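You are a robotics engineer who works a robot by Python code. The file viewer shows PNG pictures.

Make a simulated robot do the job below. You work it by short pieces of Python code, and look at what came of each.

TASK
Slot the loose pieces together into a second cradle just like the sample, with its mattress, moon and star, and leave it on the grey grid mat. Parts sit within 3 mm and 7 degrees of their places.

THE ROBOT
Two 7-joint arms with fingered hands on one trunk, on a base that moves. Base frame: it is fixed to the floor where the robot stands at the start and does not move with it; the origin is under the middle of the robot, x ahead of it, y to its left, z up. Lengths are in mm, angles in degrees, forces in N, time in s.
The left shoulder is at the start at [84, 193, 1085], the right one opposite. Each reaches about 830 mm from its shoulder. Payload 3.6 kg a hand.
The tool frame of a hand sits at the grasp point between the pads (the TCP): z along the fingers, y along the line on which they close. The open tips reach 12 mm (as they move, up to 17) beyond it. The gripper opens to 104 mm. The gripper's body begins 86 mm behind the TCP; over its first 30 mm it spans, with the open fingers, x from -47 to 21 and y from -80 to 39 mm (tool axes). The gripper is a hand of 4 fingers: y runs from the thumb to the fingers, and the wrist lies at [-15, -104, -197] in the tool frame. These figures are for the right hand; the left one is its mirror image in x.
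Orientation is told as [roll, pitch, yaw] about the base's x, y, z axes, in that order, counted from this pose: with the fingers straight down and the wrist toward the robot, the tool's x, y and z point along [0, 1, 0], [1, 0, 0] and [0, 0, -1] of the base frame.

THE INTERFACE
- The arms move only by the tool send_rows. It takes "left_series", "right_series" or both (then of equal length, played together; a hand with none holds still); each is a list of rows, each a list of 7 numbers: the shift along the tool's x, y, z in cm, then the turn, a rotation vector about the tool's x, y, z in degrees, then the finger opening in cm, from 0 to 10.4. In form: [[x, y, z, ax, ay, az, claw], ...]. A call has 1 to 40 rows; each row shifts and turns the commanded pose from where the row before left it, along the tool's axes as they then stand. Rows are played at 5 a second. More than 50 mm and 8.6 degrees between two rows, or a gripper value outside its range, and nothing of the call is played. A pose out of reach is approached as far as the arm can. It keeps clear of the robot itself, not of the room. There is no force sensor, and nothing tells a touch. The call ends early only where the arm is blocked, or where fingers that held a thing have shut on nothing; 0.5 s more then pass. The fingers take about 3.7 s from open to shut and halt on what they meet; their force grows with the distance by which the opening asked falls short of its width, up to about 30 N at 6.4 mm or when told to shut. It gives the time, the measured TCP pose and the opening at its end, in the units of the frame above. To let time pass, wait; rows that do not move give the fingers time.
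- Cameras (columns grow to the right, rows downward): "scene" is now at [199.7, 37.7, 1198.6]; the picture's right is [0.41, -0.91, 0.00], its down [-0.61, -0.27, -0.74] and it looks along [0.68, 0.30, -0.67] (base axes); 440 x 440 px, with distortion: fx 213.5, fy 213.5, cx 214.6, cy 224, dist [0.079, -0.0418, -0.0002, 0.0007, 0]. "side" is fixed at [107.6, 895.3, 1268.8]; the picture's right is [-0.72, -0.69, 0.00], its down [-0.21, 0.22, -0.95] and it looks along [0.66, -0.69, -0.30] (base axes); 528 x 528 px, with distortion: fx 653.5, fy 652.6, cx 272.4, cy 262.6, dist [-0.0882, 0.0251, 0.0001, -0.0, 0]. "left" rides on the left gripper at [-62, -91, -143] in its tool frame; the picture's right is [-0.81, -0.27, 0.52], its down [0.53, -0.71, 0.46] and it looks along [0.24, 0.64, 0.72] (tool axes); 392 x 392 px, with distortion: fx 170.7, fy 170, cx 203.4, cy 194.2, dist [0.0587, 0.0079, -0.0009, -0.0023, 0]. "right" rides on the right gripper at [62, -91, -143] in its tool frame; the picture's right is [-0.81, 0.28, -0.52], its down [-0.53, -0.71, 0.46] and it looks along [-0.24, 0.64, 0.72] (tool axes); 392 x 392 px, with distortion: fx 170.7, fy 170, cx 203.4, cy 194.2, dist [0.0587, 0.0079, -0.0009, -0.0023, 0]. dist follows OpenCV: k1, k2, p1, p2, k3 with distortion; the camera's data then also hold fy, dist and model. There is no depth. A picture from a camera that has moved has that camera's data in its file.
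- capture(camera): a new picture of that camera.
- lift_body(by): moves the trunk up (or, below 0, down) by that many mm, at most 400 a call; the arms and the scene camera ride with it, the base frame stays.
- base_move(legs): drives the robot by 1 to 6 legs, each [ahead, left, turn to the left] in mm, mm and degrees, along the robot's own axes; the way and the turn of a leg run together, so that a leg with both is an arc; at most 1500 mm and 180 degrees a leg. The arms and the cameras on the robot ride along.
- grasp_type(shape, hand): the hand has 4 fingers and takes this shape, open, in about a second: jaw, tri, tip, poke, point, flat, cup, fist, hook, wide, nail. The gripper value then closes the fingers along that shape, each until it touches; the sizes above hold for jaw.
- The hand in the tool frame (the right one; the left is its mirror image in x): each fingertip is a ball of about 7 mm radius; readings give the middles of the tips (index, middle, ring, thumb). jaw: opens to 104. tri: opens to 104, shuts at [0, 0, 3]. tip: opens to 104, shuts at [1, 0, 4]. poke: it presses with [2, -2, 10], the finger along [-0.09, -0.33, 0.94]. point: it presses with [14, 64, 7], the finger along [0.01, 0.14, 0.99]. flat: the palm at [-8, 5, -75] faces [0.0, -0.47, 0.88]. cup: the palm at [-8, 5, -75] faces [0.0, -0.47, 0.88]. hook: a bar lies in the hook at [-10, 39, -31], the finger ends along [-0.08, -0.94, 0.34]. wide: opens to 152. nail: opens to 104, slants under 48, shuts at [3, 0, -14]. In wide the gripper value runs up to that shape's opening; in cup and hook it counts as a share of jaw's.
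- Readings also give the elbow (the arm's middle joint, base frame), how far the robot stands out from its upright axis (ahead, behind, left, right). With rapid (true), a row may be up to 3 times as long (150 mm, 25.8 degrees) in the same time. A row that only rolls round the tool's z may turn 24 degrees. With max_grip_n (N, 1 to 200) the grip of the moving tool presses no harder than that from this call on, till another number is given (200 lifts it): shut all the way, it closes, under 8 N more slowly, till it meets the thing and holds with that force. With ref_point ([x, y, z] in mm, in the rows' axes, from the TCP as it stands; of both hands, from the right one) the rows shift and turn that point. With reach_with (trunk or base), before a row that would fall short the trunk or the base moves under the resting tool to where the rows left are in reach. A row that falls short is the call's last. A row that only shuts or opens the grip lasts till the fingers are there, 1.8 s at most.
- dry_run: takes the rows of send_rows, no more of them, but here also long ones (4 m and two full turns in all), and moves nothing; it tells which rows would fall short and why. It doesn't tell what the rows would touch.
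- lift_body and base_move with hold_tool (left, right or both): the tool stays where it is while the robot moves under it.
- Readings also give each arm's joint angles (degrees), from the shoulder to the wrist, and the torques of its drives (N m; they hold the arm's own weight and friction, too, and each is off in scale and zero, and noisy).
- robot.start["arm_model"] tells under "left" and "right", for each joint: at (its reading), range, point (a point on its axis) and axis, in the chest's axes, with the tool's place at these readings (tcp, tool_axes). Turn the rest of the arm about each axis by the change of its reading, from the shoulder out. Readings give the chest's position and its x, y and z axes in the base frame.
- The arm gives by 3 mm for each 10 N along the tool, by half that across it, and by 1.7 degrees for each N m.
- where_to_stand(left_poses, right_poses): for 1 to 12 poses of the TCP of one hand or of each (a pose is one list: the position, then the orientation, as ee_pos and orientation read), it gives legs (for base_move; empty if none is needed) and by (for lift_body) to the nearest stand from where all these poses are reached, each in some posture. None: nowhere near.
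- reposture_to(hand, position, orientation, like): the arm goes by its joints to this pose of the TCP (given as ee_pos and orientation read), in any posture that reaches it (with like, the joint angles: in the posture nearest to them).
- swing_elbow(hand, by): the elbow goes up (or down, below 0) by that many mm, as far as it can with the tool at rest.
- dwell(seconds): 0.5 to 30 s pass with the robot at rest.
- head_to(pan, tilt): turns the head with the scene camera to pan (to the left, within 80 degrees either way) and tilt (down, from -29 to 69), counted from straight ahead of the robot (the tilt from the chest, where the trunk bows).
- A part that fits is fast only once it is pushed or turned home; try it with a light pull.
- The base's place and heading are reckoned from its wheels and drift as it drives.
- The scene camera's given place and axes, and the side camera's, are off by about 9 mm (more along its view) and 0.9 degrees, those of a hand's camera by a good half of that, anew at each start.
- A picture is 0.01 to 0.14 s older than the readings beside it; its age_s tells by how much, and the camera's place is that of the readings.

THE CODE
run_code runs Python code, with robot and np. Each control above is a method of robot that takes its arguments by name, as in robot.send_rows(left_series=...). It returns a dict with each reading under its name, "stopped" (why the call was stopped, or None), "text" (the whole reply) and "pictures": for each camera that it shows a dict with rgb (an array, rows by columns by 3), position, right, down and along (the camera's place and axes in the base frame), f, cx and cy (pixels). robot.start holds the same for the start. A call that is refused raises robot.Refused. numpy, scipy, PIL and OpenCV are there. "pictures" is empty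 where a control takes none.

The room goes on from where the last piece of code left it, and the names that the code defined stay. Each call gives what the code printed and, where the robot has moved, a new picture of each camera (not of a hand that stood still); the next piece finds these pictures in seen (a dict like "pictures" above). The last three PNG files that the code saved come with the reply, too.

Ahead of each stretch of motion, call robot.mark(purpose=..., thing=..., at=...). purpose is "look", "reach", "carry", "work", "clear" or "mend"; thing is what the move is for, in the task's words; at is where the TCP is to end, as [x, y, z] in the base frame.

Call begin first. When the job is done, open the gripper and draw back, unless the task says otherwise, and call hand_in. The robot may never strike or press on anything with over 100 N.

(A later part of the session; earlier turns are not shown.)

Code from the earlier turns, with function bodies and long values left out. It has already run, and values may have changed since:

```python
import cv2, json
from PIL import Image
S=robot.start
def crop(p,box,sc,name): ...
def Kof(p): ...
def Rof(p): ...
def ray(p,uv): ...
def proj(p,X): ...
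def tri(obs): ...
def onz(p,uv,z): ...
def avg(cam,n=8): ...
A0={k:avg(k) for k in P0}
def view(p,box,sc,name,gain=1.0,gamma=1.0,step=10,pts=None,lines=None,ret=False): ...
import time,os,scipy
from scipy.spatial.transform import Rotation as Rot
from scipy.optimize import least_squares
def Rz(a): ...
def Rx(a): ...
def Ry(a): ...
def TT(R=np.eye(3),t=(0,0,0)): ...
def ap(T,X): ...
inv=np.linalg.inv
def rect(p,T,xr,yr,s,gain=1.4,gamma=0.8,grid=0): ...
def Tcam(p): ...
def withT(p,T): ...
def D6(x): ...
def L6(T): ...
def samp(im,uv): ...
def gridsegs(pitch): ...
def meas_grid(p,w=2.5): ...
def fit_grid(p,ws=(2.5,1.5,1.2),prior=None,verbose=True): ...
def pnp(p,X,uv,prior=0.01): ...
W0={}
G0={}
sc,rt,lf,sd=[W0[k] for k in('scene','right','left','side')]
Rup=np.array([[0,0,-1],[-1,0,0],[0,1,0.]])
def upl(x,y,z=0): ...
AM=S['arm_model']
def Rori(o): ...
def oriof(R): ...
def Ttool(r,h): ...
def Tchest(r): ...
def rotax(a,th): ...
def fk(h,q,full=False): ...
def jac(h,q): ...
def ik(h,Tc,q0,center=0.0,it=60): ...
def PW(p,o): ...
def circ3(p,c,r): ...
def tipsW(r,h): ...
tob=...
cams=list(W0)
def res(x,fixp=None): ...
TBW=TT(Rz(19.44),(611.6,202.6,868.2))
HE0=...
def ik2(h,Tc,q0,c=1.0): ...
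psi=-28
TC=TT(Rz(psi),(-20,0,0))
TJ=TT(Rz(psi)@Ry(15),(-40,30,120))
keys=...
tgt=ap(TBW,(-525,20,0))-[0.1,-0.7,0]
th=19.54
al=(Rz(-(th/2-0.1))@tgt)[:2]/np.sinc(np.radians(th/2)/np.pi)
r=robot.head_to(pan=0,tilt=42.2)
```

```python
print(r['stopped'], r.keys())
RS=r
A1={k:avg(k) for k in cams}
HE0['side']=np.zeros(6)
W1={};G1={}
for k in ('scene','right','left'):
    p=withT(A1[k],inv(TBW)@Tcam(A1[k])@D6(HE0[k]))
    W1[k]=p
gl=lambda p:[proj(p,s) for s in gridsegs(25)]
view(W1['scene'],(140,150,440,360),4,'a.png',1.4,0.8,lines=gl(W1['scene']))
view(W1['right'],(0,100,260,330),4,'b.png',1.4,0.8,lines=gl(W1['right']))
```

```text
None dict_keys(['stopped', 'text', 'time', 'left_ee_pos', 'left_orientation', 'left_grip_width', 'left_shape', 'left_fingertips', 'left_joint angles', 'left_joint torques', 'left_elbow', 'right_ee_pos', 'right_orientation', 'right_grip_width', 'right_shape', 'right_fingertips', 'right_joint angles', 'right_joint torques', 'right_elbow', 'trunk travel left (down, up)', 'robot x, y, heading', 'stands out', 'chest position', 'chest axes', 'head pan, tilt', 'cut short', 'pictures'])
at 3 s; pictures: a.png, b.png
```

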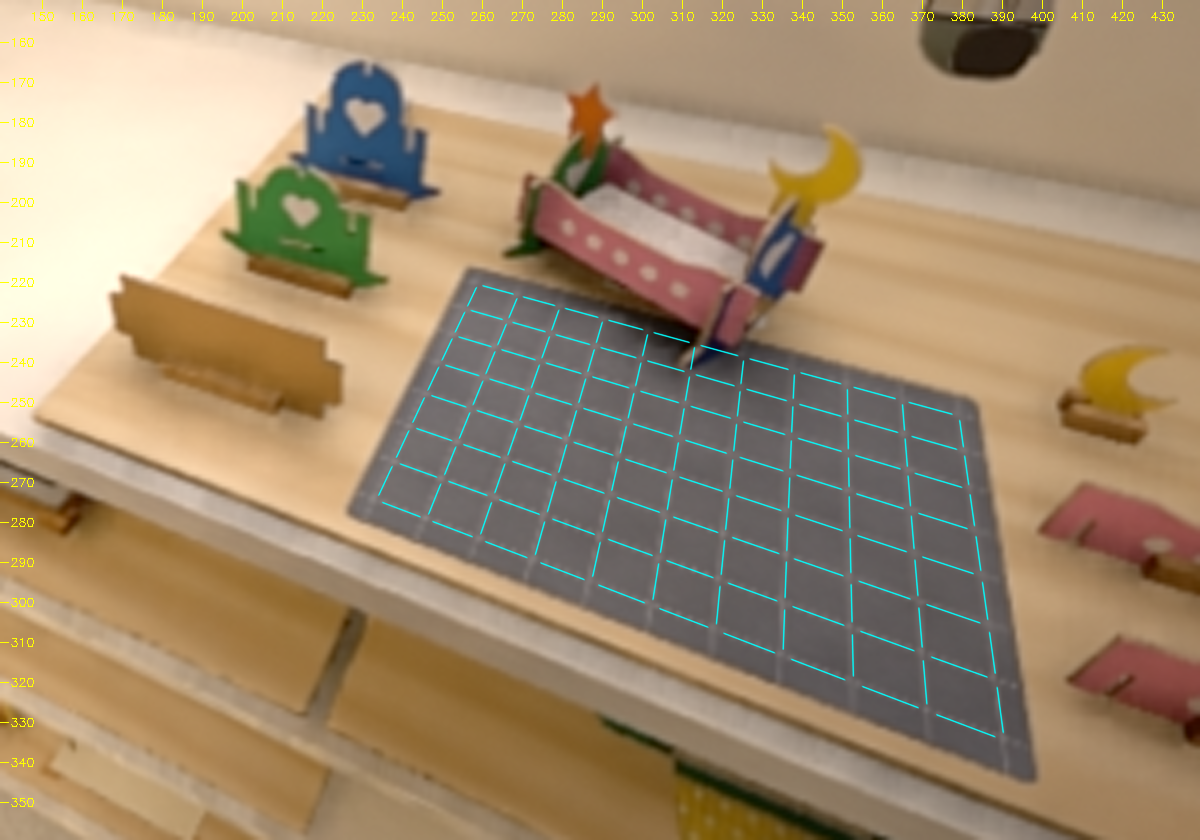

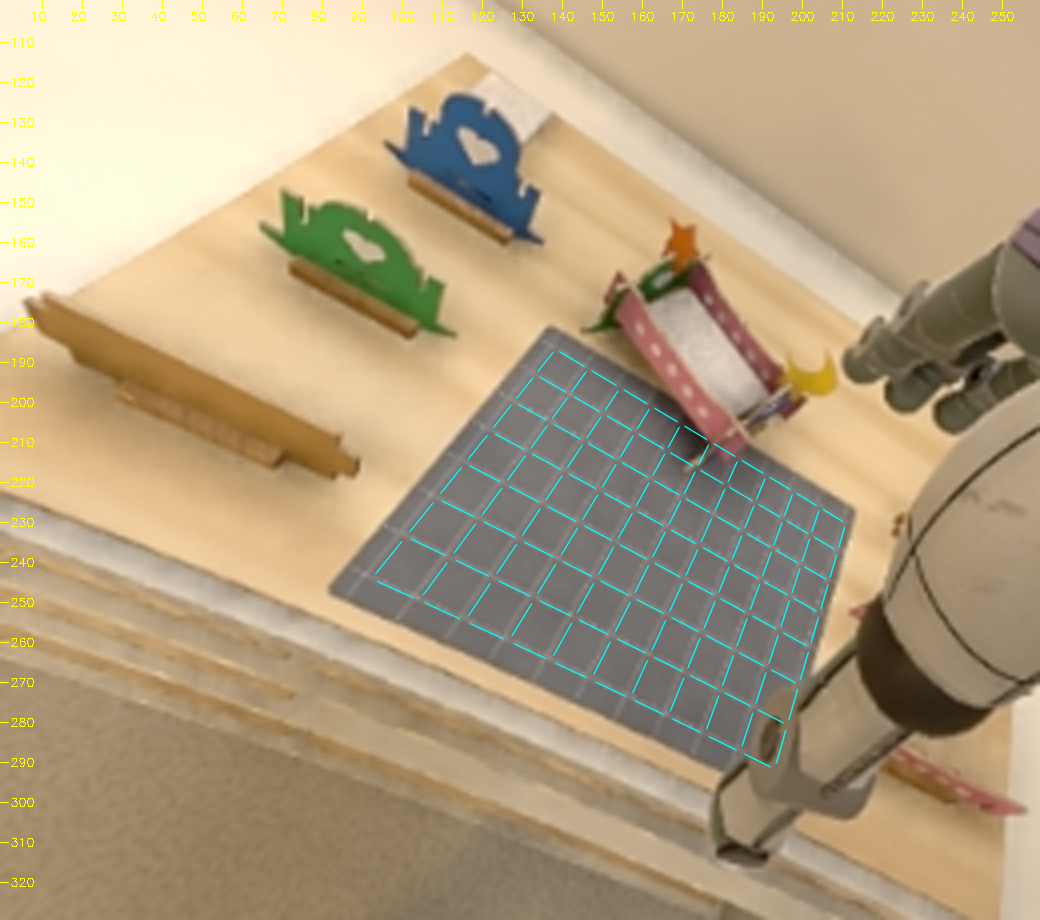

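```python
for k in ('scene','right'):
    W1[k],G1[k]=fit_grid(W1[k]); print('  ',L6(Tcam(A1[k])@D6(HE0[k])@inv(Tcam(W1[k]))))
# edge spread across mat's front / right edge
def esf(p,A,B):
    X=np.array(A)+(np.array(B)-np.array(A))*np.linspace(0,1,400)[:,None];uv=proj(p,X)
    from scipy.spatial import cKDTree
    H,Wd=p['rgb'].shape[:2];yy,xx=np.mgrid[:H,:Wd];P=np.c_[xx.ravel(),yy.ravel()]
    d,i=cKDTree(uv).query(P,distance_upper_bound=4);m=(i>0)&(i<399);P=P[m];i=i[m]
    t=uv[i+1]-uv[i-1];t/=np.linalg.norm(t,axis=1)[:,None];s=(P-uv[i])[:,0]*-t[:,1]+(P-uv[i])[:,1]*t[:,0]
    return s,p['rgb'][P[:,1],P[:,0]]
cv=np.full((800,1200,3),255,np.uint8)
for n,p in enumerate([W0['side'],W1['scene'],W0['left'],W0['right']]):
    s,c=esf(p,(-70,-135,0),(90,-135,0))
    for j in range(3):
        for a,b in zip(s,c[:,j]): cv2.circle(cv,(int((n%2)*600+300+a*70),int((n//2)*400+400-b*1.9)),1,[(255,0,0),(0,150,0),(0,0,255)][j],-1)
    for a in range(-4,5): cv2.line(cv,((n%2)*600+300+a*70,(n//2)*400),((n%2)*600+300+a*70,(n//2)*400+390),(0,0,0) if a==0 else (200,200,200),1)
Image.fromarray(cv).save('a.png')
im=W0['side']['rgb'][325:425,145:205];Image.fromarray(cv2.resize(np.clip(im*1.6,0,255).astype(np.uint8),None,fx=10,fy=10,interpolation=cv2.INTER_NEAREST)).save('b.png')
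```

```text
scene 150 med 0.103 corr [ 1.95  0.82  0.45  0.01 -0.09  0.1 ]
   [610.9  203.52 869.5   -0.12  -0.07  19.44]
right 139 med 0.053 corr [ 2.07  2.58  1.01 -0.02  0.03  0.04]
   [611.01 206.06 869.02  -0.     0.01  19.49]
at 3 s; pictures: a.png, b.png
```

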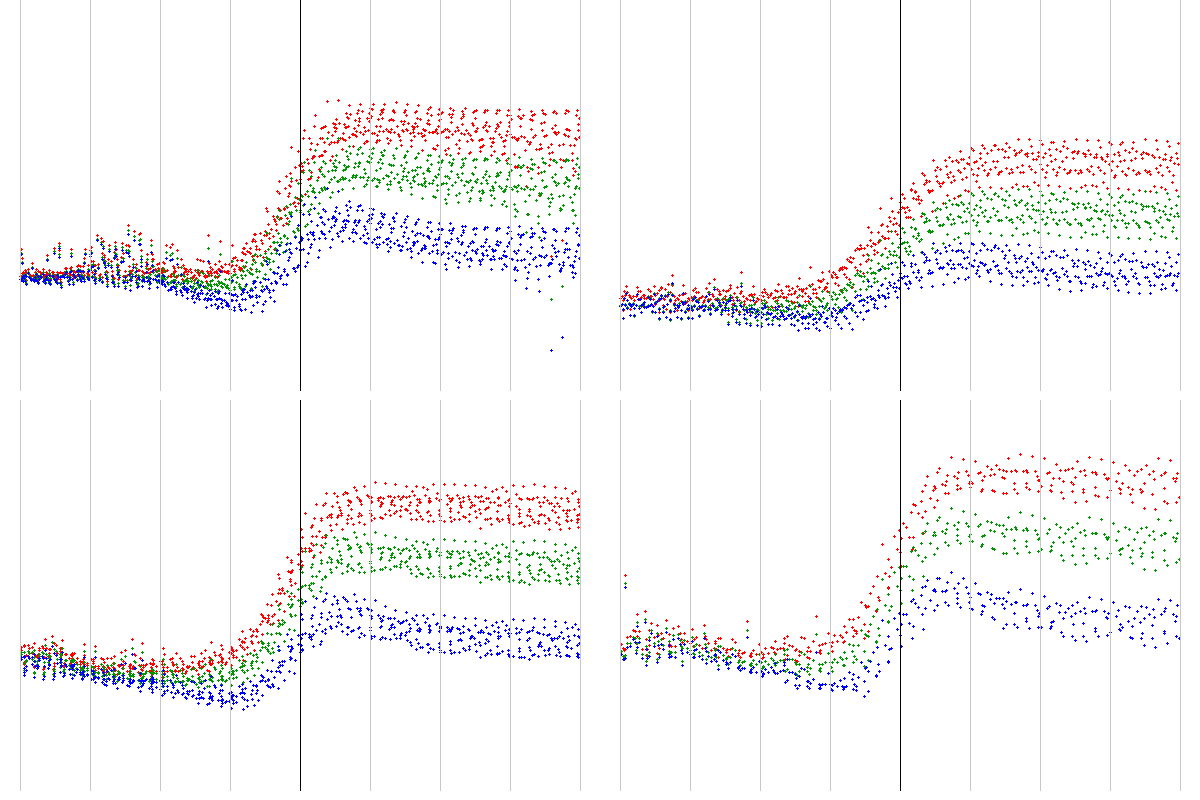

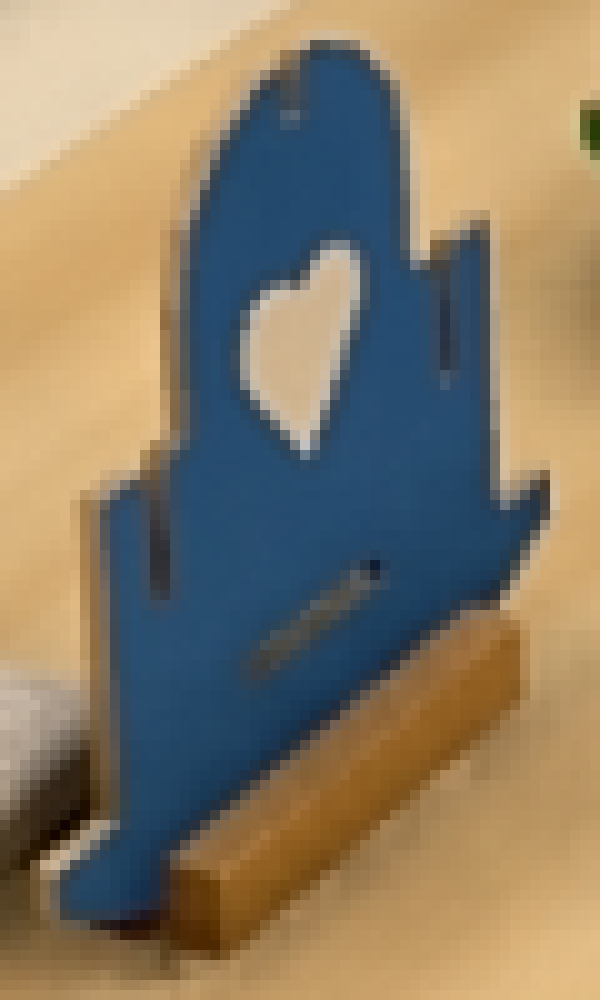

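```python
from scipy.special import ndtr
TBW=TT(Rz(19.47),(611.0,205.2,868.8))
DM=dict(t=3.0,hw=43.,hs=62.,sx=32.,sw=3.6,sd=18.,aw=25.,rw=56.,rt=19.5,rb=14.,mw=15.,mz=26.5,mh=3.6,td=8.,
 topb=100.,abb=25.,topg=81.,abg=19.,hzb=66.,hrb=7.5,hxb=6.5,htb=47.5,hzg=54.5,hrg=6.7,hxg=5.7,htg=39.,
 fl=58.,fw=29.,tl=9.,tw=14.5, rl=71.,rh=36.,rm=29.,rs=59.5,r1=32.,r2=52.,dx=16.,dz=15.5,dr=4.)
def arc(cx,cy,a,b,t0,t1,n): t=np.radians(np.linspace(t0,t1,n));return np.c_[cx+a*np.cos(t),cy+b*np.sin(t)]
def ln(a,b,n): return np.linspace(a,b,n+1)
def chains(kind,D):
    # right half, CCW (outside on the right hand); (points,type,tag): type 0 cut edge, 1 decal, 2 draw only
    g=lambda *k:[D[i] for i in k]
    if kind in('blue','green'):
        s=kind[0];hw,hs,sx,sw,sd,aw,rw,rt,rb,mw,mz,mh,td=g('hw','hs','sx','sw','sd','aw','rw','rt','rb','mw','mz','mh','td')
        top,ab,hz,hr,hx,ht=g('top'+s,'ab'+s,'hz'+s,'hr'+s,'hx'+s,'ht'+s)
        R=(rw*rw+rb*rb)/2/rb;e=sw/2
        d=np.hypot(hx,hz-ht);an=np.degrees(np.arctan2(hz-ht,hx)-np.arcsin(hr/d))-90
        hc=arc(hx,hz,hr,hr,135,an,7)
        L=[(arc(0,R,R,R,-90,-90+np.degrees(np.arcsin(rw/R)),9),0,'rock'),(ln((rw,rb),(rw,rt),1),0,'tip'),(ln((rw,rt),(hw,rt),2),0,'tiptop'),(ln((hw,rt),(hw,hs),5),0,'side'),
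           (ln((hw,hs),(sx+e+1,hs),1),0,'sh'),(ln((sx+e,hs-3),(sx+e,hs-sd),2),0,'slot'),(ln((sx+e,hs-sd),(sx-e,hs-sd),1),2,''),(ln((sx-e,hs-sd),(sx-e,hs-3),2),0,'slot'),(ln((sx-e-1,hs),(aw,hs),1),2,''),
           (ln((aw,hs),(aw,top-ab),2),0 if s=='b' else 2,'neck'),(arc(0,top-ab,aw,ab,0,82,7),0,'arch'),(np.array([(e,top-1.5),(e,top-td),(0,top-td)]),2,''),
           (ln((0,mz+mh/2),(mw,mz+mh/2),2),0,'mort'),(ln((mw,mz+mh/2),(mw,mz-mh/2),1),2,''),(ln((mw,mz-mh/2),(0,mz-mh/2),2),0,'mort'),(hc,1,'heart'),(ln(hc[-1],(0,ht),3),1,'heart')]
    elif kind=='floor':
        fl,fw,tl,tw=g('fl','fw','tl','tw')
        L=[(ln((0,-fw),(fl,-fw),6),0,'lo'),(ln((fl,-fw),(fl,-tw),2),0,'end'),(ln((fl,-tw),(fl+tl,-tw),1),0,'tab'),(ln((fl+tl,-tw),(fl+tl,tw),3),0,'tabend'),(ln((fl+tl,tw),(fl,tw),1),0,'tab'),(ln((fl,tw),(fl,fw),2),0,'end'),(ln((fl,fw),(0,fw),6),0,'hi')]
    elif kind=='rail':
        rl,rh,rm,rs,r1,r2,dx,dz,dr,sw,sd=g('rl','rh','rm','rs','r1','r2','dx','dz','dr','sw','sd');e=sw/2
        u=np.linspace(1,0,5)
        L=[(ln((0,0),(rs-e-1,0),6),0,'lo'),(ln((rs-e,3),(rs-e,sd),2),0,'slot'),(ln((rs-e,sd),(rs+e,sd),1),2,''),(ln((rs+e,sd),(rs+e,3),2),0,'slot'),(ln((rs+e+1,0),(rl,0),1),0,'lo'),(ln((rl,0),(rl,rh),4),0,'end'),(ln((rl,rh),(r2,rh),2),0,'top'),
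           (np.c_[r1+(r2-r1)*u,rm+(rh-rm)*(1-np.cos(np.pi*u))/2],0,'top'),(ln((r1,rm),(0,rm),3),0,'top'),(arc(0,dz,dr,dr,90,-90,4),1,'dot'),(arc(dx,dz,dr,dr,90,-270,7),1,'dot'),(arc(2*dx,dz,dr,dr,90,-270,7),1,'dot')]
    else: return chains2(kind,D)
    return L+[((c*[-1,1])[::-1],t,n) for c,t,n in L]
def segs(kind,D):
    A=[];B=[];ty=[];tg=[]
    for c,t,n in chains(kind,D):
        if t==2: continue
        A.append(c[:-1]);B.append(c[1:]);ty+=[t]*(len(c)-1);tg+=[n]*(len(c)-1)
    return np.vstack(A),np.vstack(B),np.array(ty),np.array(tg)
def wire(p,kind,T,D=None,both=True,col=(0,255,255)):
    D=D or DM;zf=np.sign(ap(inv(T),p['position'])[2])*D['t']/2;L=[]
    for c,t,n in chains(kind,D):
        if both and t!=1: L.append((proj(p,ap(T,np.c_[c,np.full(len(c),-zf)])),(255,60,255)))
        L.append((proj(p,ap(T,np.c_[c,np.full(len(c),zf)])),col))
    return L
def isface(kind,c):
    r,g,b=c/(c.sum()+1e-6)
    if kind=='blue': return b>0.37 and b>r*1.25
    if kind=='green': return g>0.43 and g>r*1.2
    if kind=='floor': return r>0.48 and b<0.18 and g>0.25
    if kind=='rail': return r>0.42 and g<0.29 and b>0.16
    if kind=='moon': return b<0.15 and g>0.36
    if kind=='star': return r>0.56 and b<0.13
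    return True
SIG={'scene':0.62,'side':0.45,'left':0.45,'right':0.42}
def luma(p):
    if 'Y' not in p: p['Y']=p['rgb'].astype(np.float32)@np.array([.299,.587,.114],np.float32)
    return p['Y']
def edge1(p,ua,ub,n,w,rng,shear=0):
    Y=luma(p);sg=SIG[p['cam']];mid=(ua+ub)/2;l=np.linalg.norm(ub-ua);t=(ub-ua)/l
    hwid=1.0+2*sg;R=int(l/2+w+rng+hwid+2+abs(shear))
    x0,y0=int(mid[0])-R,int(mid[1])-R
    yy,xx=np.mgrid[max(y0,0):min(y0+2*R+2,Y.shape[0]),max(x0,0):min(x0+2*R+2,Y.shape[1])]
    dx=xx-mid[0];dy=yy-mid[1];s=dx*n[0]+dy*n[1];a=dx*t[0]+dy*t[1]
    m=(np.abs(a)<=max(l/2*0.85,1.2))&(s>-hwid-rng)&(s<w+hwid+rng)
    if m.sum()<7: return None
    s=s[m];y=Y[yy[m],xx[m]].astype(float)
    def scan(s,y,ds):
        B=[np.ones((len(ds),len(s))),ndtr((s-ds[:,None])/sg)]
        if w>0.6: B.append(ndtr((s-ds[:,None]-w)/sg))
        B=np.stack(B,2);H=B.transpose(0,2,1)@B;k=B.shape[2]
        reg=np.diag([1e-6]+[0.01 if k==3 else 1e-3]*(k-1));H=H+reg
        c=np.linalg.solve(H,(B.transpose(0,2,1)@y)[...,None]);E=(((B@c)[...,0]-y)**2).sum(1)+(c[...,0]**2*np.diag(reg)).sum(1)
        return E,c[...,0]
    ds=np.arange(-rng,rng+.01,0.15);E,c=scan(s,y,ds);d0=ds[np.argmin(E)]
    m=(s>d0-hwid)&(s<d0+w+hwid)
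    if m.sum()<6: return None
    s=s[m];y=y[m];ds=d0+np.arange(-1.2,1.21,0.03);E,c=scan(s,y,ds);j=np.argmin(E)
    if abs(ds[j])>rng+0.1 or np.abs(c[j,1:]).max()<7: return None
    v=E[j]/max(len(s)-4,1)+2.5**2;pw=np.exp(-(E-E[j])/2/v);pw/=pw.sum();mu=pw@ds;sd=np.sqrt(pw@(ds-mu)**2)
    if 0<w<=0.6: mu-=w*0.3
    sd=np.sqrt(sd**2+0.08**2+(0.3*w if w<=0.6 else 0.12)**2)
    return mid+n*mu,sd
def measure(p,kind,T,rng=1.0,D=None,ok=None):
    D=D or DM;A,B,ty,tg=segs(kind,D);cam=ap(inv(T),p['position']);sz=np.sign(cam[2]);zf=sz*D['t']/2;N=len(A)
    P3=lambda Q,z:ap(T,np.c_[Q,np.full(N,z)])
    d=B-A;m2=np.c_[d[:,1],-d[:,0]];m2/=np.linalg.norm(m2,axis=1)[:,None]+1e-9;M=(A+B)/2
    ua,ub,um,uo,uf=proj(p,P3(A,zf)),proj(p,P3(B,zf)),proj(p,P3(M,zf)),proj(p,P3(M+m2*.5,zf)),proj(p,P3(M,-zf))
    XW=P3(M,zf);cc=(XW-p['position'])@Rof(p).T;H=p['rgb'].shape[0];out=[];im=p['rgb'].astype(np.float32)
    for i in range(N):
        if cc[i,2]<20 or np.hypot(*cc[i,:2])/cc[i,2]>1.6 or um[i].min()<4 or um[i].max()>H-5: continue
        l=np.linalg.norm(ub[i]-ua[i])
        if l<1.3: continue
        t=(ub[i]-ua[i])/l;n=np.array([-t[1],t[0]]);k=(uo[i]-um[i])@n*2;n*=np.sign(k);k=abs(k)
        if ok is not None and not ok(M[i],tg[i],um[i],XW[i]): continue
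        if 'mask' in p and p['mask'][int(round(um[i,1])),int(round(um[i,0]))]: continue
        w=max((uf[i]-um[i])@n,0) if ty[i]==0 else 0
        if tg[i] in('slot','mort'):
            gap=k*3.6
            if gap<1.7: continue
            if w>gap-1.0: w=0
            elif w==0 and 0.3<gap-abs((uf[i]-um[i])@n)<1.5: continue
        jobs=[(ua[i],ub[i],w,sz)] if w<2.6 else [(ua[i],ub[i],0,sz),(ua[i]+uf[i]-um[i],ub[i]+uf[i]-um[i],0,-sz)]
        for j,(a,b,ww,z) in enumerate(jobs):
            e=edge1(p,a,b,n,ww,rng if len(jobs)==1 else min(rng,max(w-2,0.7)))
            if j==0:
                q=(e[0] if e is not None else um[i])-n*1.8
                if not isface(kind,samp(im,np.array([[q]]))[0,0]): break
            if e is not None and e[1]<0.5: out.append(np.r_[i,z,e[0],n,e[1]])
    return np.array(out).reshape(-1,7)
def eres(p,Mid,t,T,E):
    i=E[:,0].astype(int)
    return ((proj(p,ap(T,np.c_[Mid[i],E[:,1]*t/2]))-E[:,2:4])*E[:,4:6]).sum(1)/E[:,6]
def mids(kind,D): A,B,_,_=segs(kind,D);return (A+B)/2
GS={'scene':.22,'side':.07,'left':.1,'right':.11}
def gres(p,M): return ((proj(p,M[:,:3]*25)-M[:,3:5])*M[:,5:7]).sum(1)/GS[p['cam']]
def showfit(p,items,name=None,size=760,E=None,gain=1.6,gamma=.8,margin=8,both=True,box=None):
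    L=sum([wire(p,k,T,both=both) for k,T in items],[])
    if box is None:
        U=np.vstack([l[0] for l in L]);lo=np.clip(U.min(0)-margin,0,p['rgb'].shape[0]-10);hi=np.clip(U.max(0)+margin,10,p['rgb'].shape[0]);box=(*lo,*hi)
    s=size/(max(box[2]-box[0],box[3]-box[1])+1)
    s=int(s) if s>=2 else s
    c=view(p,box,s,'',gain,gamma,lines=L,pts=None if E is None else E[:,2:4],ret=True)
    o=np.zeros((size,size,3),np.uint8);c=c[:size,:size];o[:c.shape[0],:c.shape[1]]=c
    if name: Image.fromarray(o).save(name)
    return o
def tile(ims,name,n=2):
    ims=list(ims)
    while len(ims)%n: ims.append(np.zeros_like(ims[0]))
    Image.fromarray(np.vstack([np.hstack(ims[i:i+n]) for i in range(0,len(ims),n)])).save(name)
PO={'blue':upl(147.2,225.5,-1),'green':upl(46.8,225.5,-1),'floor':upl(-51.8,224.5,28.5)}
print('rail',tri([(sc,(281.7,196.3)),(sd,(365,296.7))]),tri([(sc,(343,198.3)),(sd,(387.4,272))]),tri([(sc,(286.7,215.3)),(sd,(410.6,303.5))]),tri([(sc,(355.5,218.3)),(sd,(428.3,277.3))]))
W1['left']=withT(A1['left'],inv(TBW)@Tcam(A1['left'])@D6(HE0['left']))
tile([showfit(p,PO.items()) for p in (sd,W1['scene'],W1['right'],W1['left'])],'a.png')
```

```text
rail (array([  21.2 , -148.73,   36.38]), [array([-0.1,  0.3]), array([-0.2, -0.4])]) (array([  21.18, -292.74,   36.58]), [array([-0.2,  0.6]), array([-0.3, -0.8])]) (array([ -53.58, -149.55,   35.72]), [array([-0. ,  0.1]), array([-0.1, -0.2])]) (array([ -53.34, -293.65,   35.96]), [array([-0.1,  0.3]), array([-0.2, -0.4])])
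at 3 s; pictures: a.png
```

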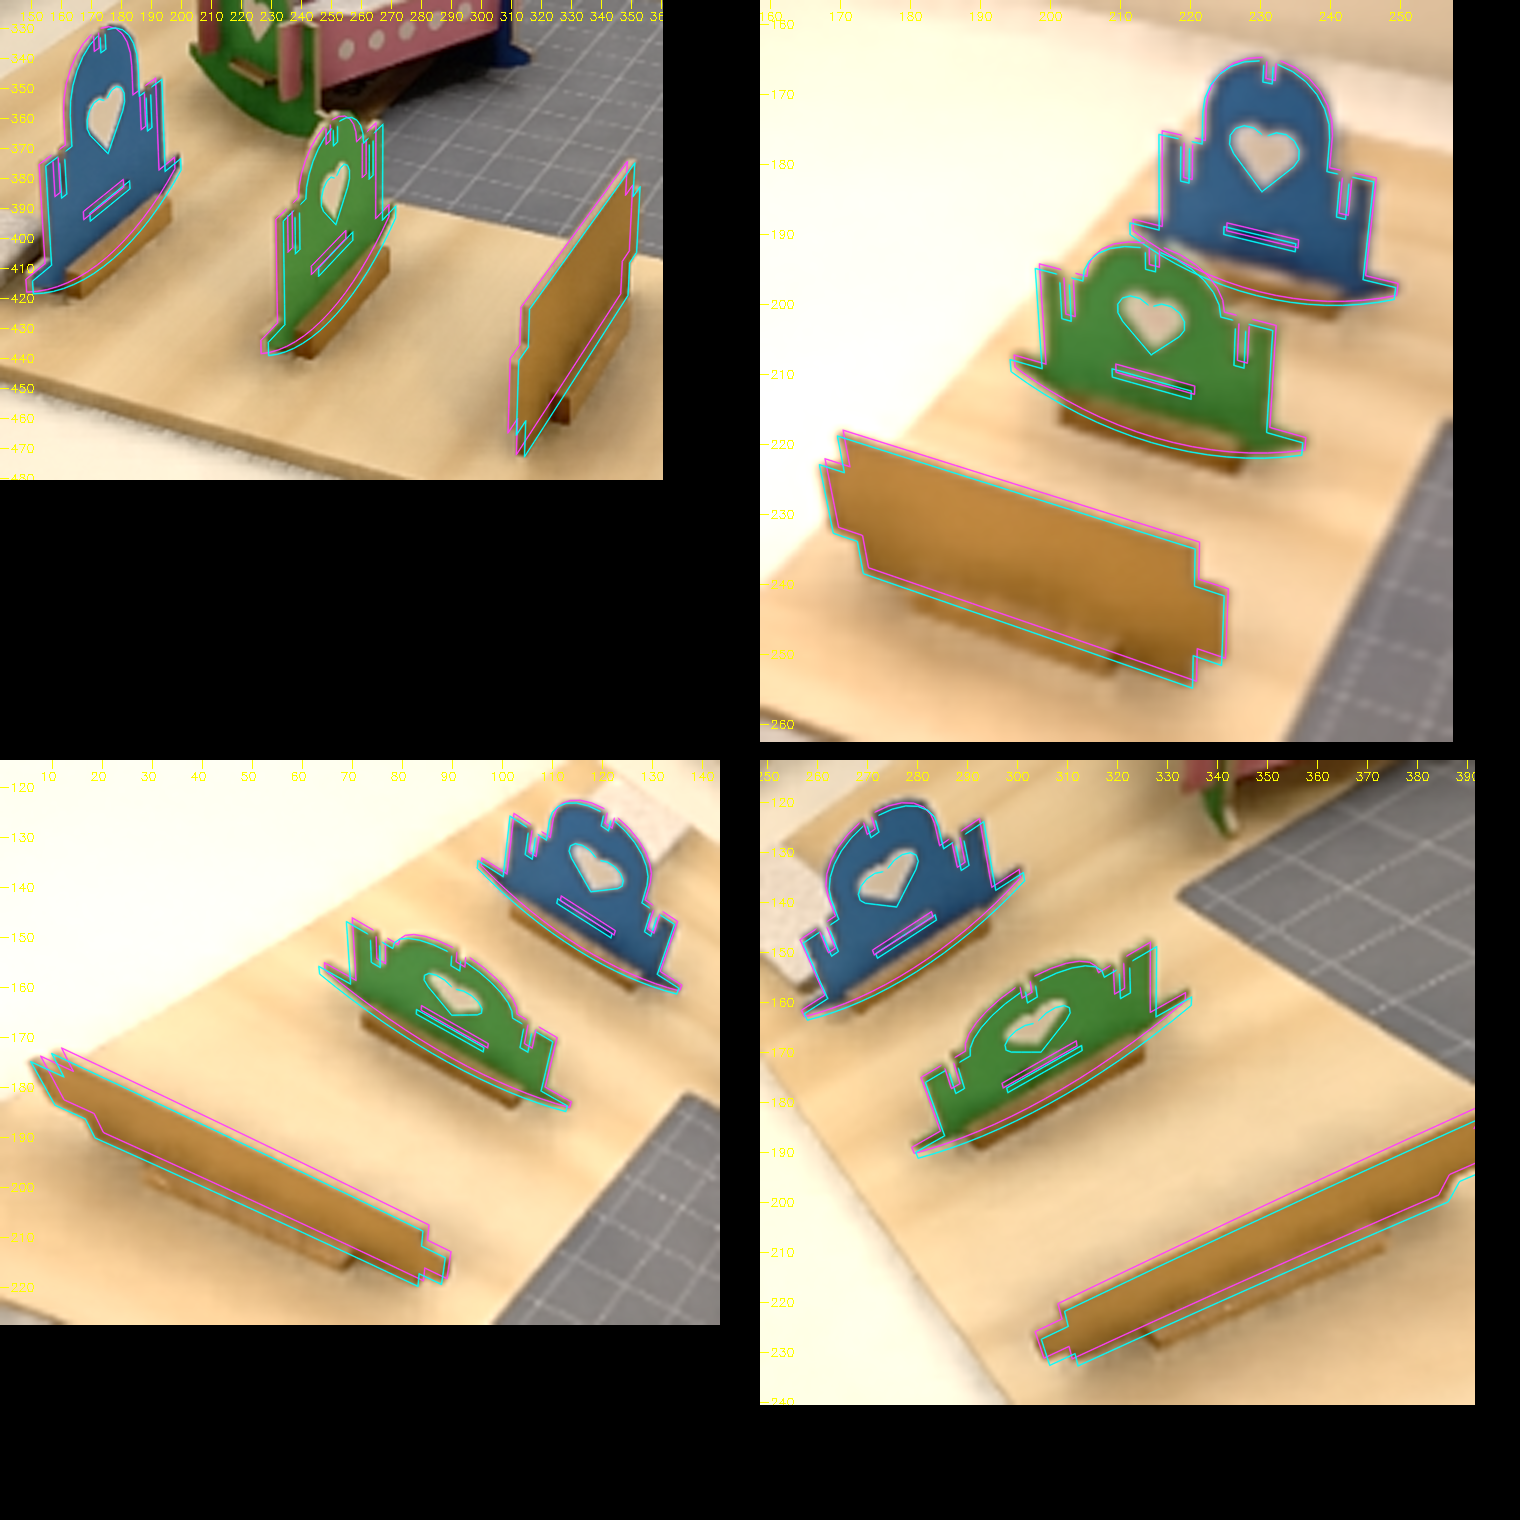

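```python
def KIND(n): 
    for k in('blue','green','floor','rail','moon','star'):
        if k in n: return k
def instand(n):
    k=KIND(n)
    if n.startswith('s_'): return None
    hw={'blue':42,'green':42,'floor':42,'rail':44,'moon':20,'star':20}[k]
    return lambda m,tg,u,X: not(abs(m[0])<hw and X[2]<12.5)
def BA(views,PO,free=(),rngs=(1.5,1.0,0.8),okf=instand,skip=(),freecam=True,pprior=None,verbose=True):
    views=list(views);PO=dict(PO);names=list(PO);D=dict(DM);free=list(free)
    for rng in rngs:
        Gs=[meas_grid(p,1.2) if freecam else [] for p in views]
        Es={(j,n):measure(p,KIND(n),PO[n],rng,D,okf(n) if okf else None) for j,p in enumerate(views) for n in names if (j,n) not in skip}
        Es={k:v for k,v in Es.items() if len(v)>2}
        nv=len(views)*6*freecam;nn=len(names)*6
        def unpack(x):
            V=[withT(p,D6(x[6*j:6*j+6])@Tcam(p)) for j,p in enumerate(views)] if freecam else views
            Q={n:PO[n]@D6(x[nv+6*i:nv+6*i+6]) for i,n in enumerate(names)}
            d=dict(D);d.update({k:D[k]+x[nv+nn+i] for i,k in enumerate(free)});return V,Q,d
        cache={}
        def f(x):
            V,Q,d=unpack(x);key=x[nv+nn:].tobytes()
            if key not in cache: cache[key]={k:mids(k,d) for k in set(map(KIND,names))}
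            Md=cache[key]
            return np.concatenate([gres(V[j],G) for j,G in enumerate(Gs) if len(G)]+[eres(V[j],Md[KIND(n)],d['t'],Q[n],E) for (j,n),E in Es.items()]+[x/5])
        r=least_squares(f,np.zeros(nv+nn+len(free)),loss='cauchy',f_scale=1.5,max_nfev=12)
        views,PO,D=unpack(r.x)
    sdv=np.sqrt(np.diag(np.linalg.pinv(r.jac.T@r.jac)))
    if verbose:
        print('n',len(r.fun),'med',np.median(np.abs(r.fun)).round(2))
        for i,n in enumerate(names): print(n,L6(PO[n]@TT(Rup.T)),'sd',sdv[nv+6*i:nv+6*i+6],[len(Es.get((j,n),[])) for j in range(len(views))])
        print({k:(round(float(D[k]),2),round(float(sdv[nv+nn+i]),2)) for i,k in enumerate(free)})
    return views,PO,D,Es
PO['railA']=upl(22.7,-220.7,0);PO['railB']=upl(-52,-221.6,0)
PO['blue'][2,3]=0;PO['green'][2,3]=0
t0=time.time()
V=[sd,sc,lf,rt,W1['scene'],W1['right'],W1['left']]
fr=[k for k in DM if k not in('sd','td')]
V,PO,D,Es=BA(V,PO,fr,skip=[(3,'floor')]);print(time.time()-t0)
DM.update(D)
tile([showfit(V[j],[(KIND(n),PO[n])],E=Es[j,n],size=540) for j,n in ((0,'blue'),(0,'green'),(0,'floor'),(4,'blue'),(4,'green'),(4,'floor'),(1,'railB'),(2,'railA'),(6,'green'))],'a.png',3)
```

```text
n 1844 med 0.46
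blue [147.93 224.96   0.96   0.03  -0.17  -0.06] sd [0.17 0.78 0.17 0.13 0.08 0.13] [56, 37, 3, 12, 39, 40, 42]
green [ 47.89 224.74   0.9   -0.13  -0.11  -0.12] sd [0.15 0.73 0.14 0.14 0.07 0.16] [45, 31, 27, 3, 35, 38, 38]
floor [-52.04 224.73  29.05   0.09   0.02   0.04] sd [0.11 0.16 0.08 0.14 0.05 0.11] [38, 26, 23, 0, 26, 27, 21]
railA [  22.83 -221.8     0.08    0.05   -0.27    0.1 ] sd [0.23 0.27 0.22 0.46 0.09 0.17] [24, 48, 32, 29, 16, 0, 0]
railB [ -52.07 -221.86   -0.38    0.31   -0.06    0.13] sd [0.23 0.29 0.2  0.4  0.08 0.19] [20, 49, 5, 22, 8, 9, 0]
{'t': (3.14, 0.08), 'hw': (42.73, 0.05), 'hs': (60.84, 0.77), 'sx': (31.21, 0.23), 'sw': (1.78, 0.46), 'aw': (24.77, 0.09), 'rw': (55.55, 0.29), 'rt': (19.54, 0.75), 'rb': (13.58, 0.98), 'mw': (15.01, 5.0), 'mz': (25.39, 0.84), 'mh': (4.43, 0.82), 'topb': (98.94, 0.81), 'abb': (23.85, 0.77), 'topg': (80.98, 0.78), 'abg': (23.38, 0.71), 'hzb': (64.92, 0.78), 'hrb': (7.18, 0.11), 'hxb': (6.12, 0.14), 'htb': (46.58, 0.81), 'hzg': (54.23, 0.74), 'hrg': (6.35, 0.12), 'hxg': (4.91, 0.16), 'htg': (39.0, 0.76), 'fl': (58.24, 0.13), 'fw': (29.39, 0.15), 'tl': (9.57, 0.14), 'tw': (14.45, 0.2), 'rl': (72.26, 0.15), 'rh': (35.77, 0.37), 'rm': (29.54, 0.32), 'rs': (59.12, 0.5), 'r1': (28.65, 1.68), 'r2': (52.11, 1.69), 'dx': (18.03, 0.1), 'dz': (14.98, 0.31), 'dr': (5.1, 0.17)}
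9.446295976638794
at 3 s; pictures: a.png
```

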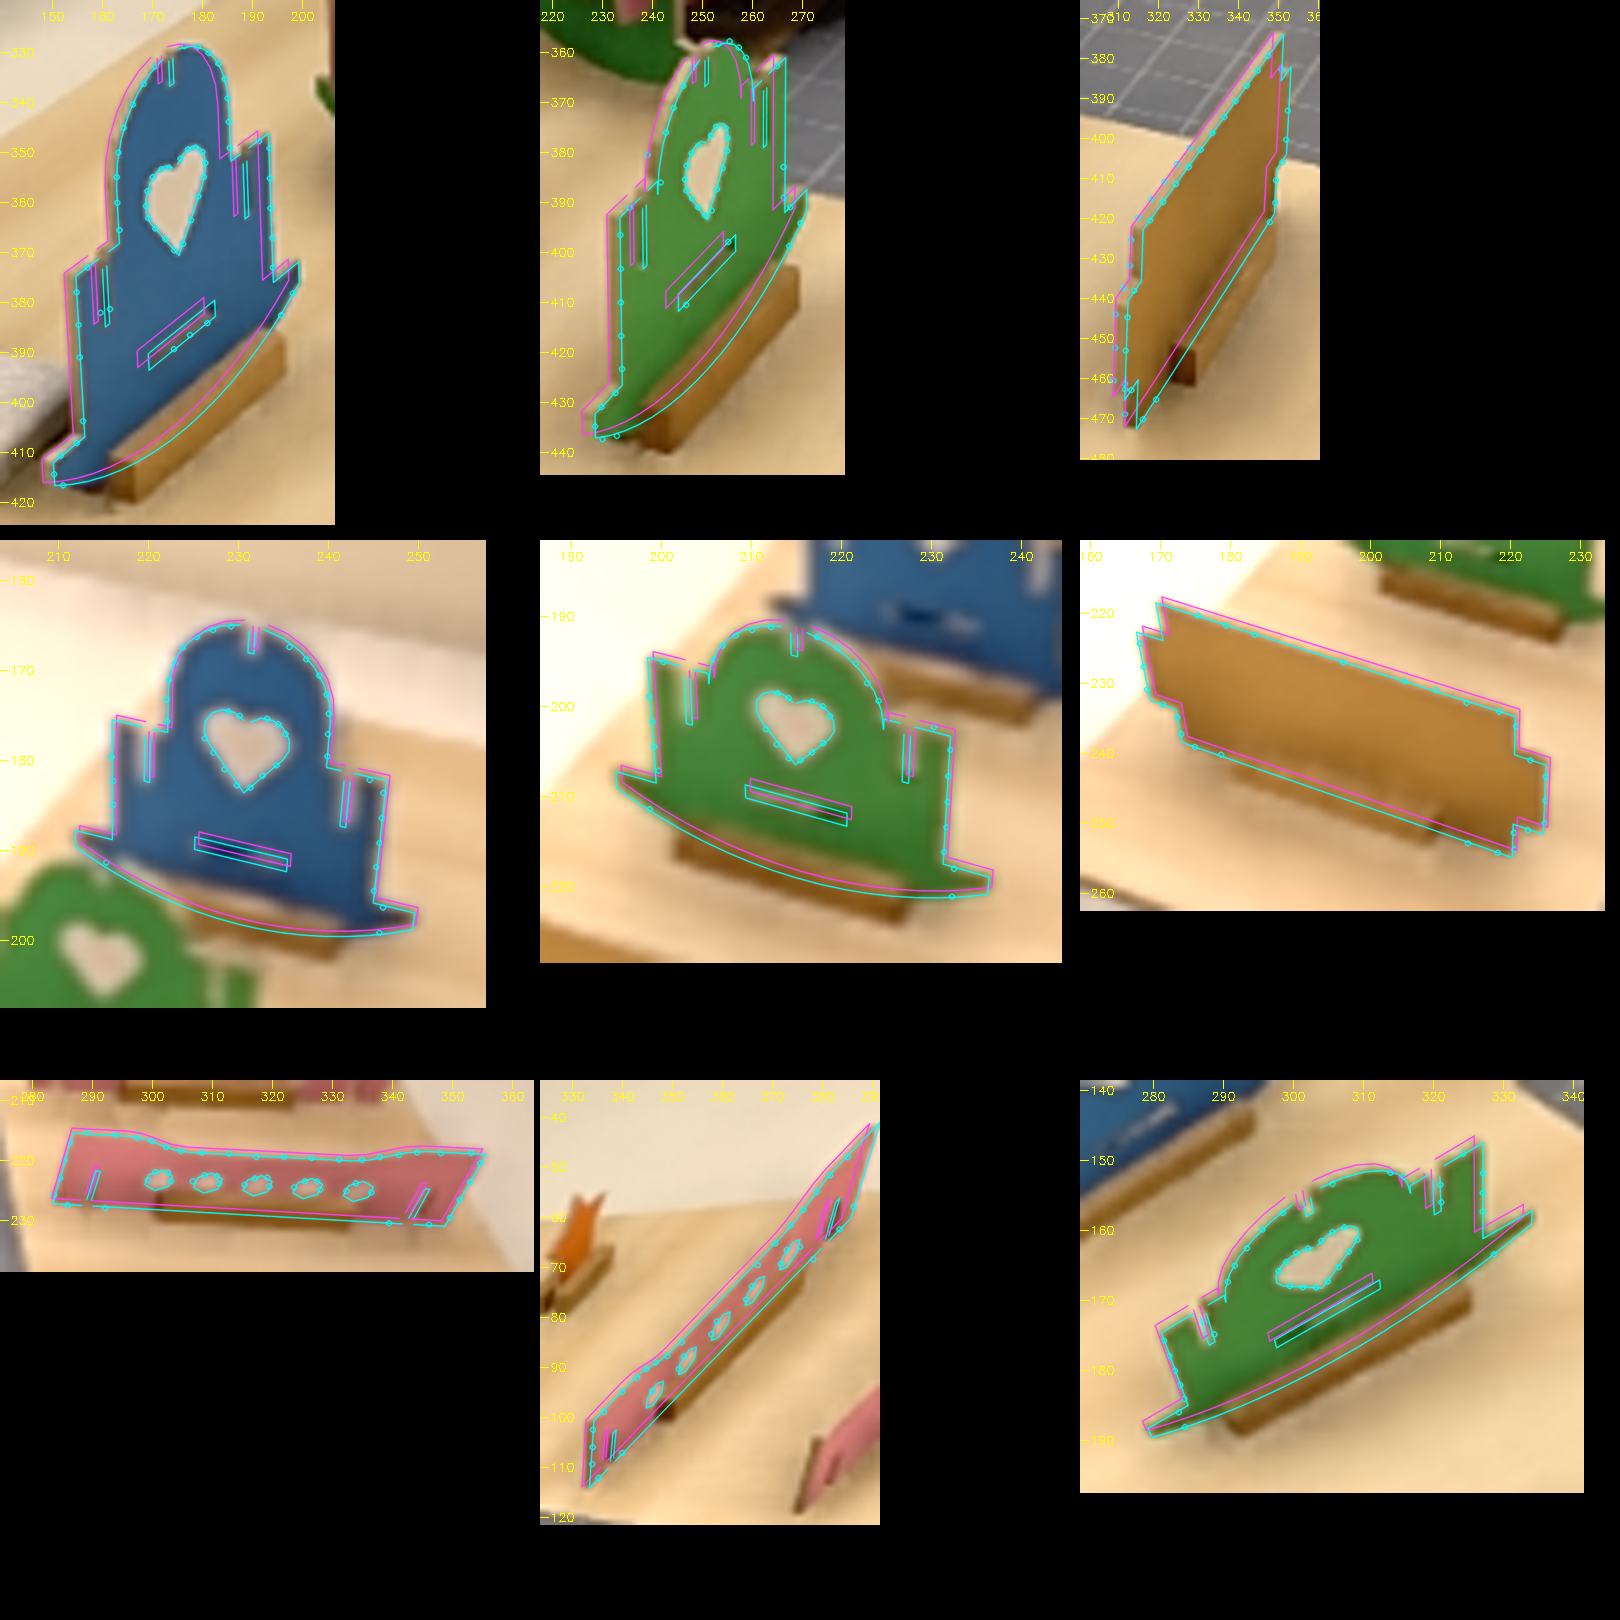

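```python
DM.update(sw=3.6,mh=3.6,sx=32.)
# shift board origin to the true bottom (-0.4)
for k in('hs','rt','rb','mz','topb','topg','hzb','htb','hzg','htg'): DM[k]+=1.3
for n in('blue','green'): PO[n]=PO[n]@TT(t=(0,-1.3,0))
g=onz(V[0],(225.3,334.3),39.9)[0];b=onz(V[0],(290.8,309.5),47.5)[0];print(g,b,np.linalg.norm((g-b)[:2]))
d=(b-g)[:2];d/=np.linalg.norm(d);c=(g+b)[:2]/2+d*1.5
TS=TT(Rz(np.degrees(np.arctan2(d[1],d[0]))-90),(c[0],c[1],-0.4))
# cradle frame: y toward blue, z up
Rend=np.array([[1,0,0],[0,0,-1],[0,1,0.]])
Rfl=np.array([[0,-1,0],[-1,0,0],[0,0,-1.]])
def cradle(T,L=59.8):
    return {'green':T@TT(Rend,(0,-L,0)),'blue':T@TT(Rend,(0,L,0)),'rail1':T@upl(32,0,DM['hs']-DM['rh']),'rail2':T@upl(-32,0,DM['hs']-DM['rh']),'floor':T@TT(Rfl,(0,0,DM['mz']))}
SP={'s_'+k:v for k,v in cradle(TS).items()}
tile([showfit(V[j],[(KIND(n),T) for n,T in SP.items()],both=False,size=800,gain=1.8) for j in (0,2,3,4)],'a.png')
```

```text
[150.92  88.57  39.9 ] [ 97.38 -18.1   47.5 ] 119.35261280380723
at 3 s; pictures: a.png
```

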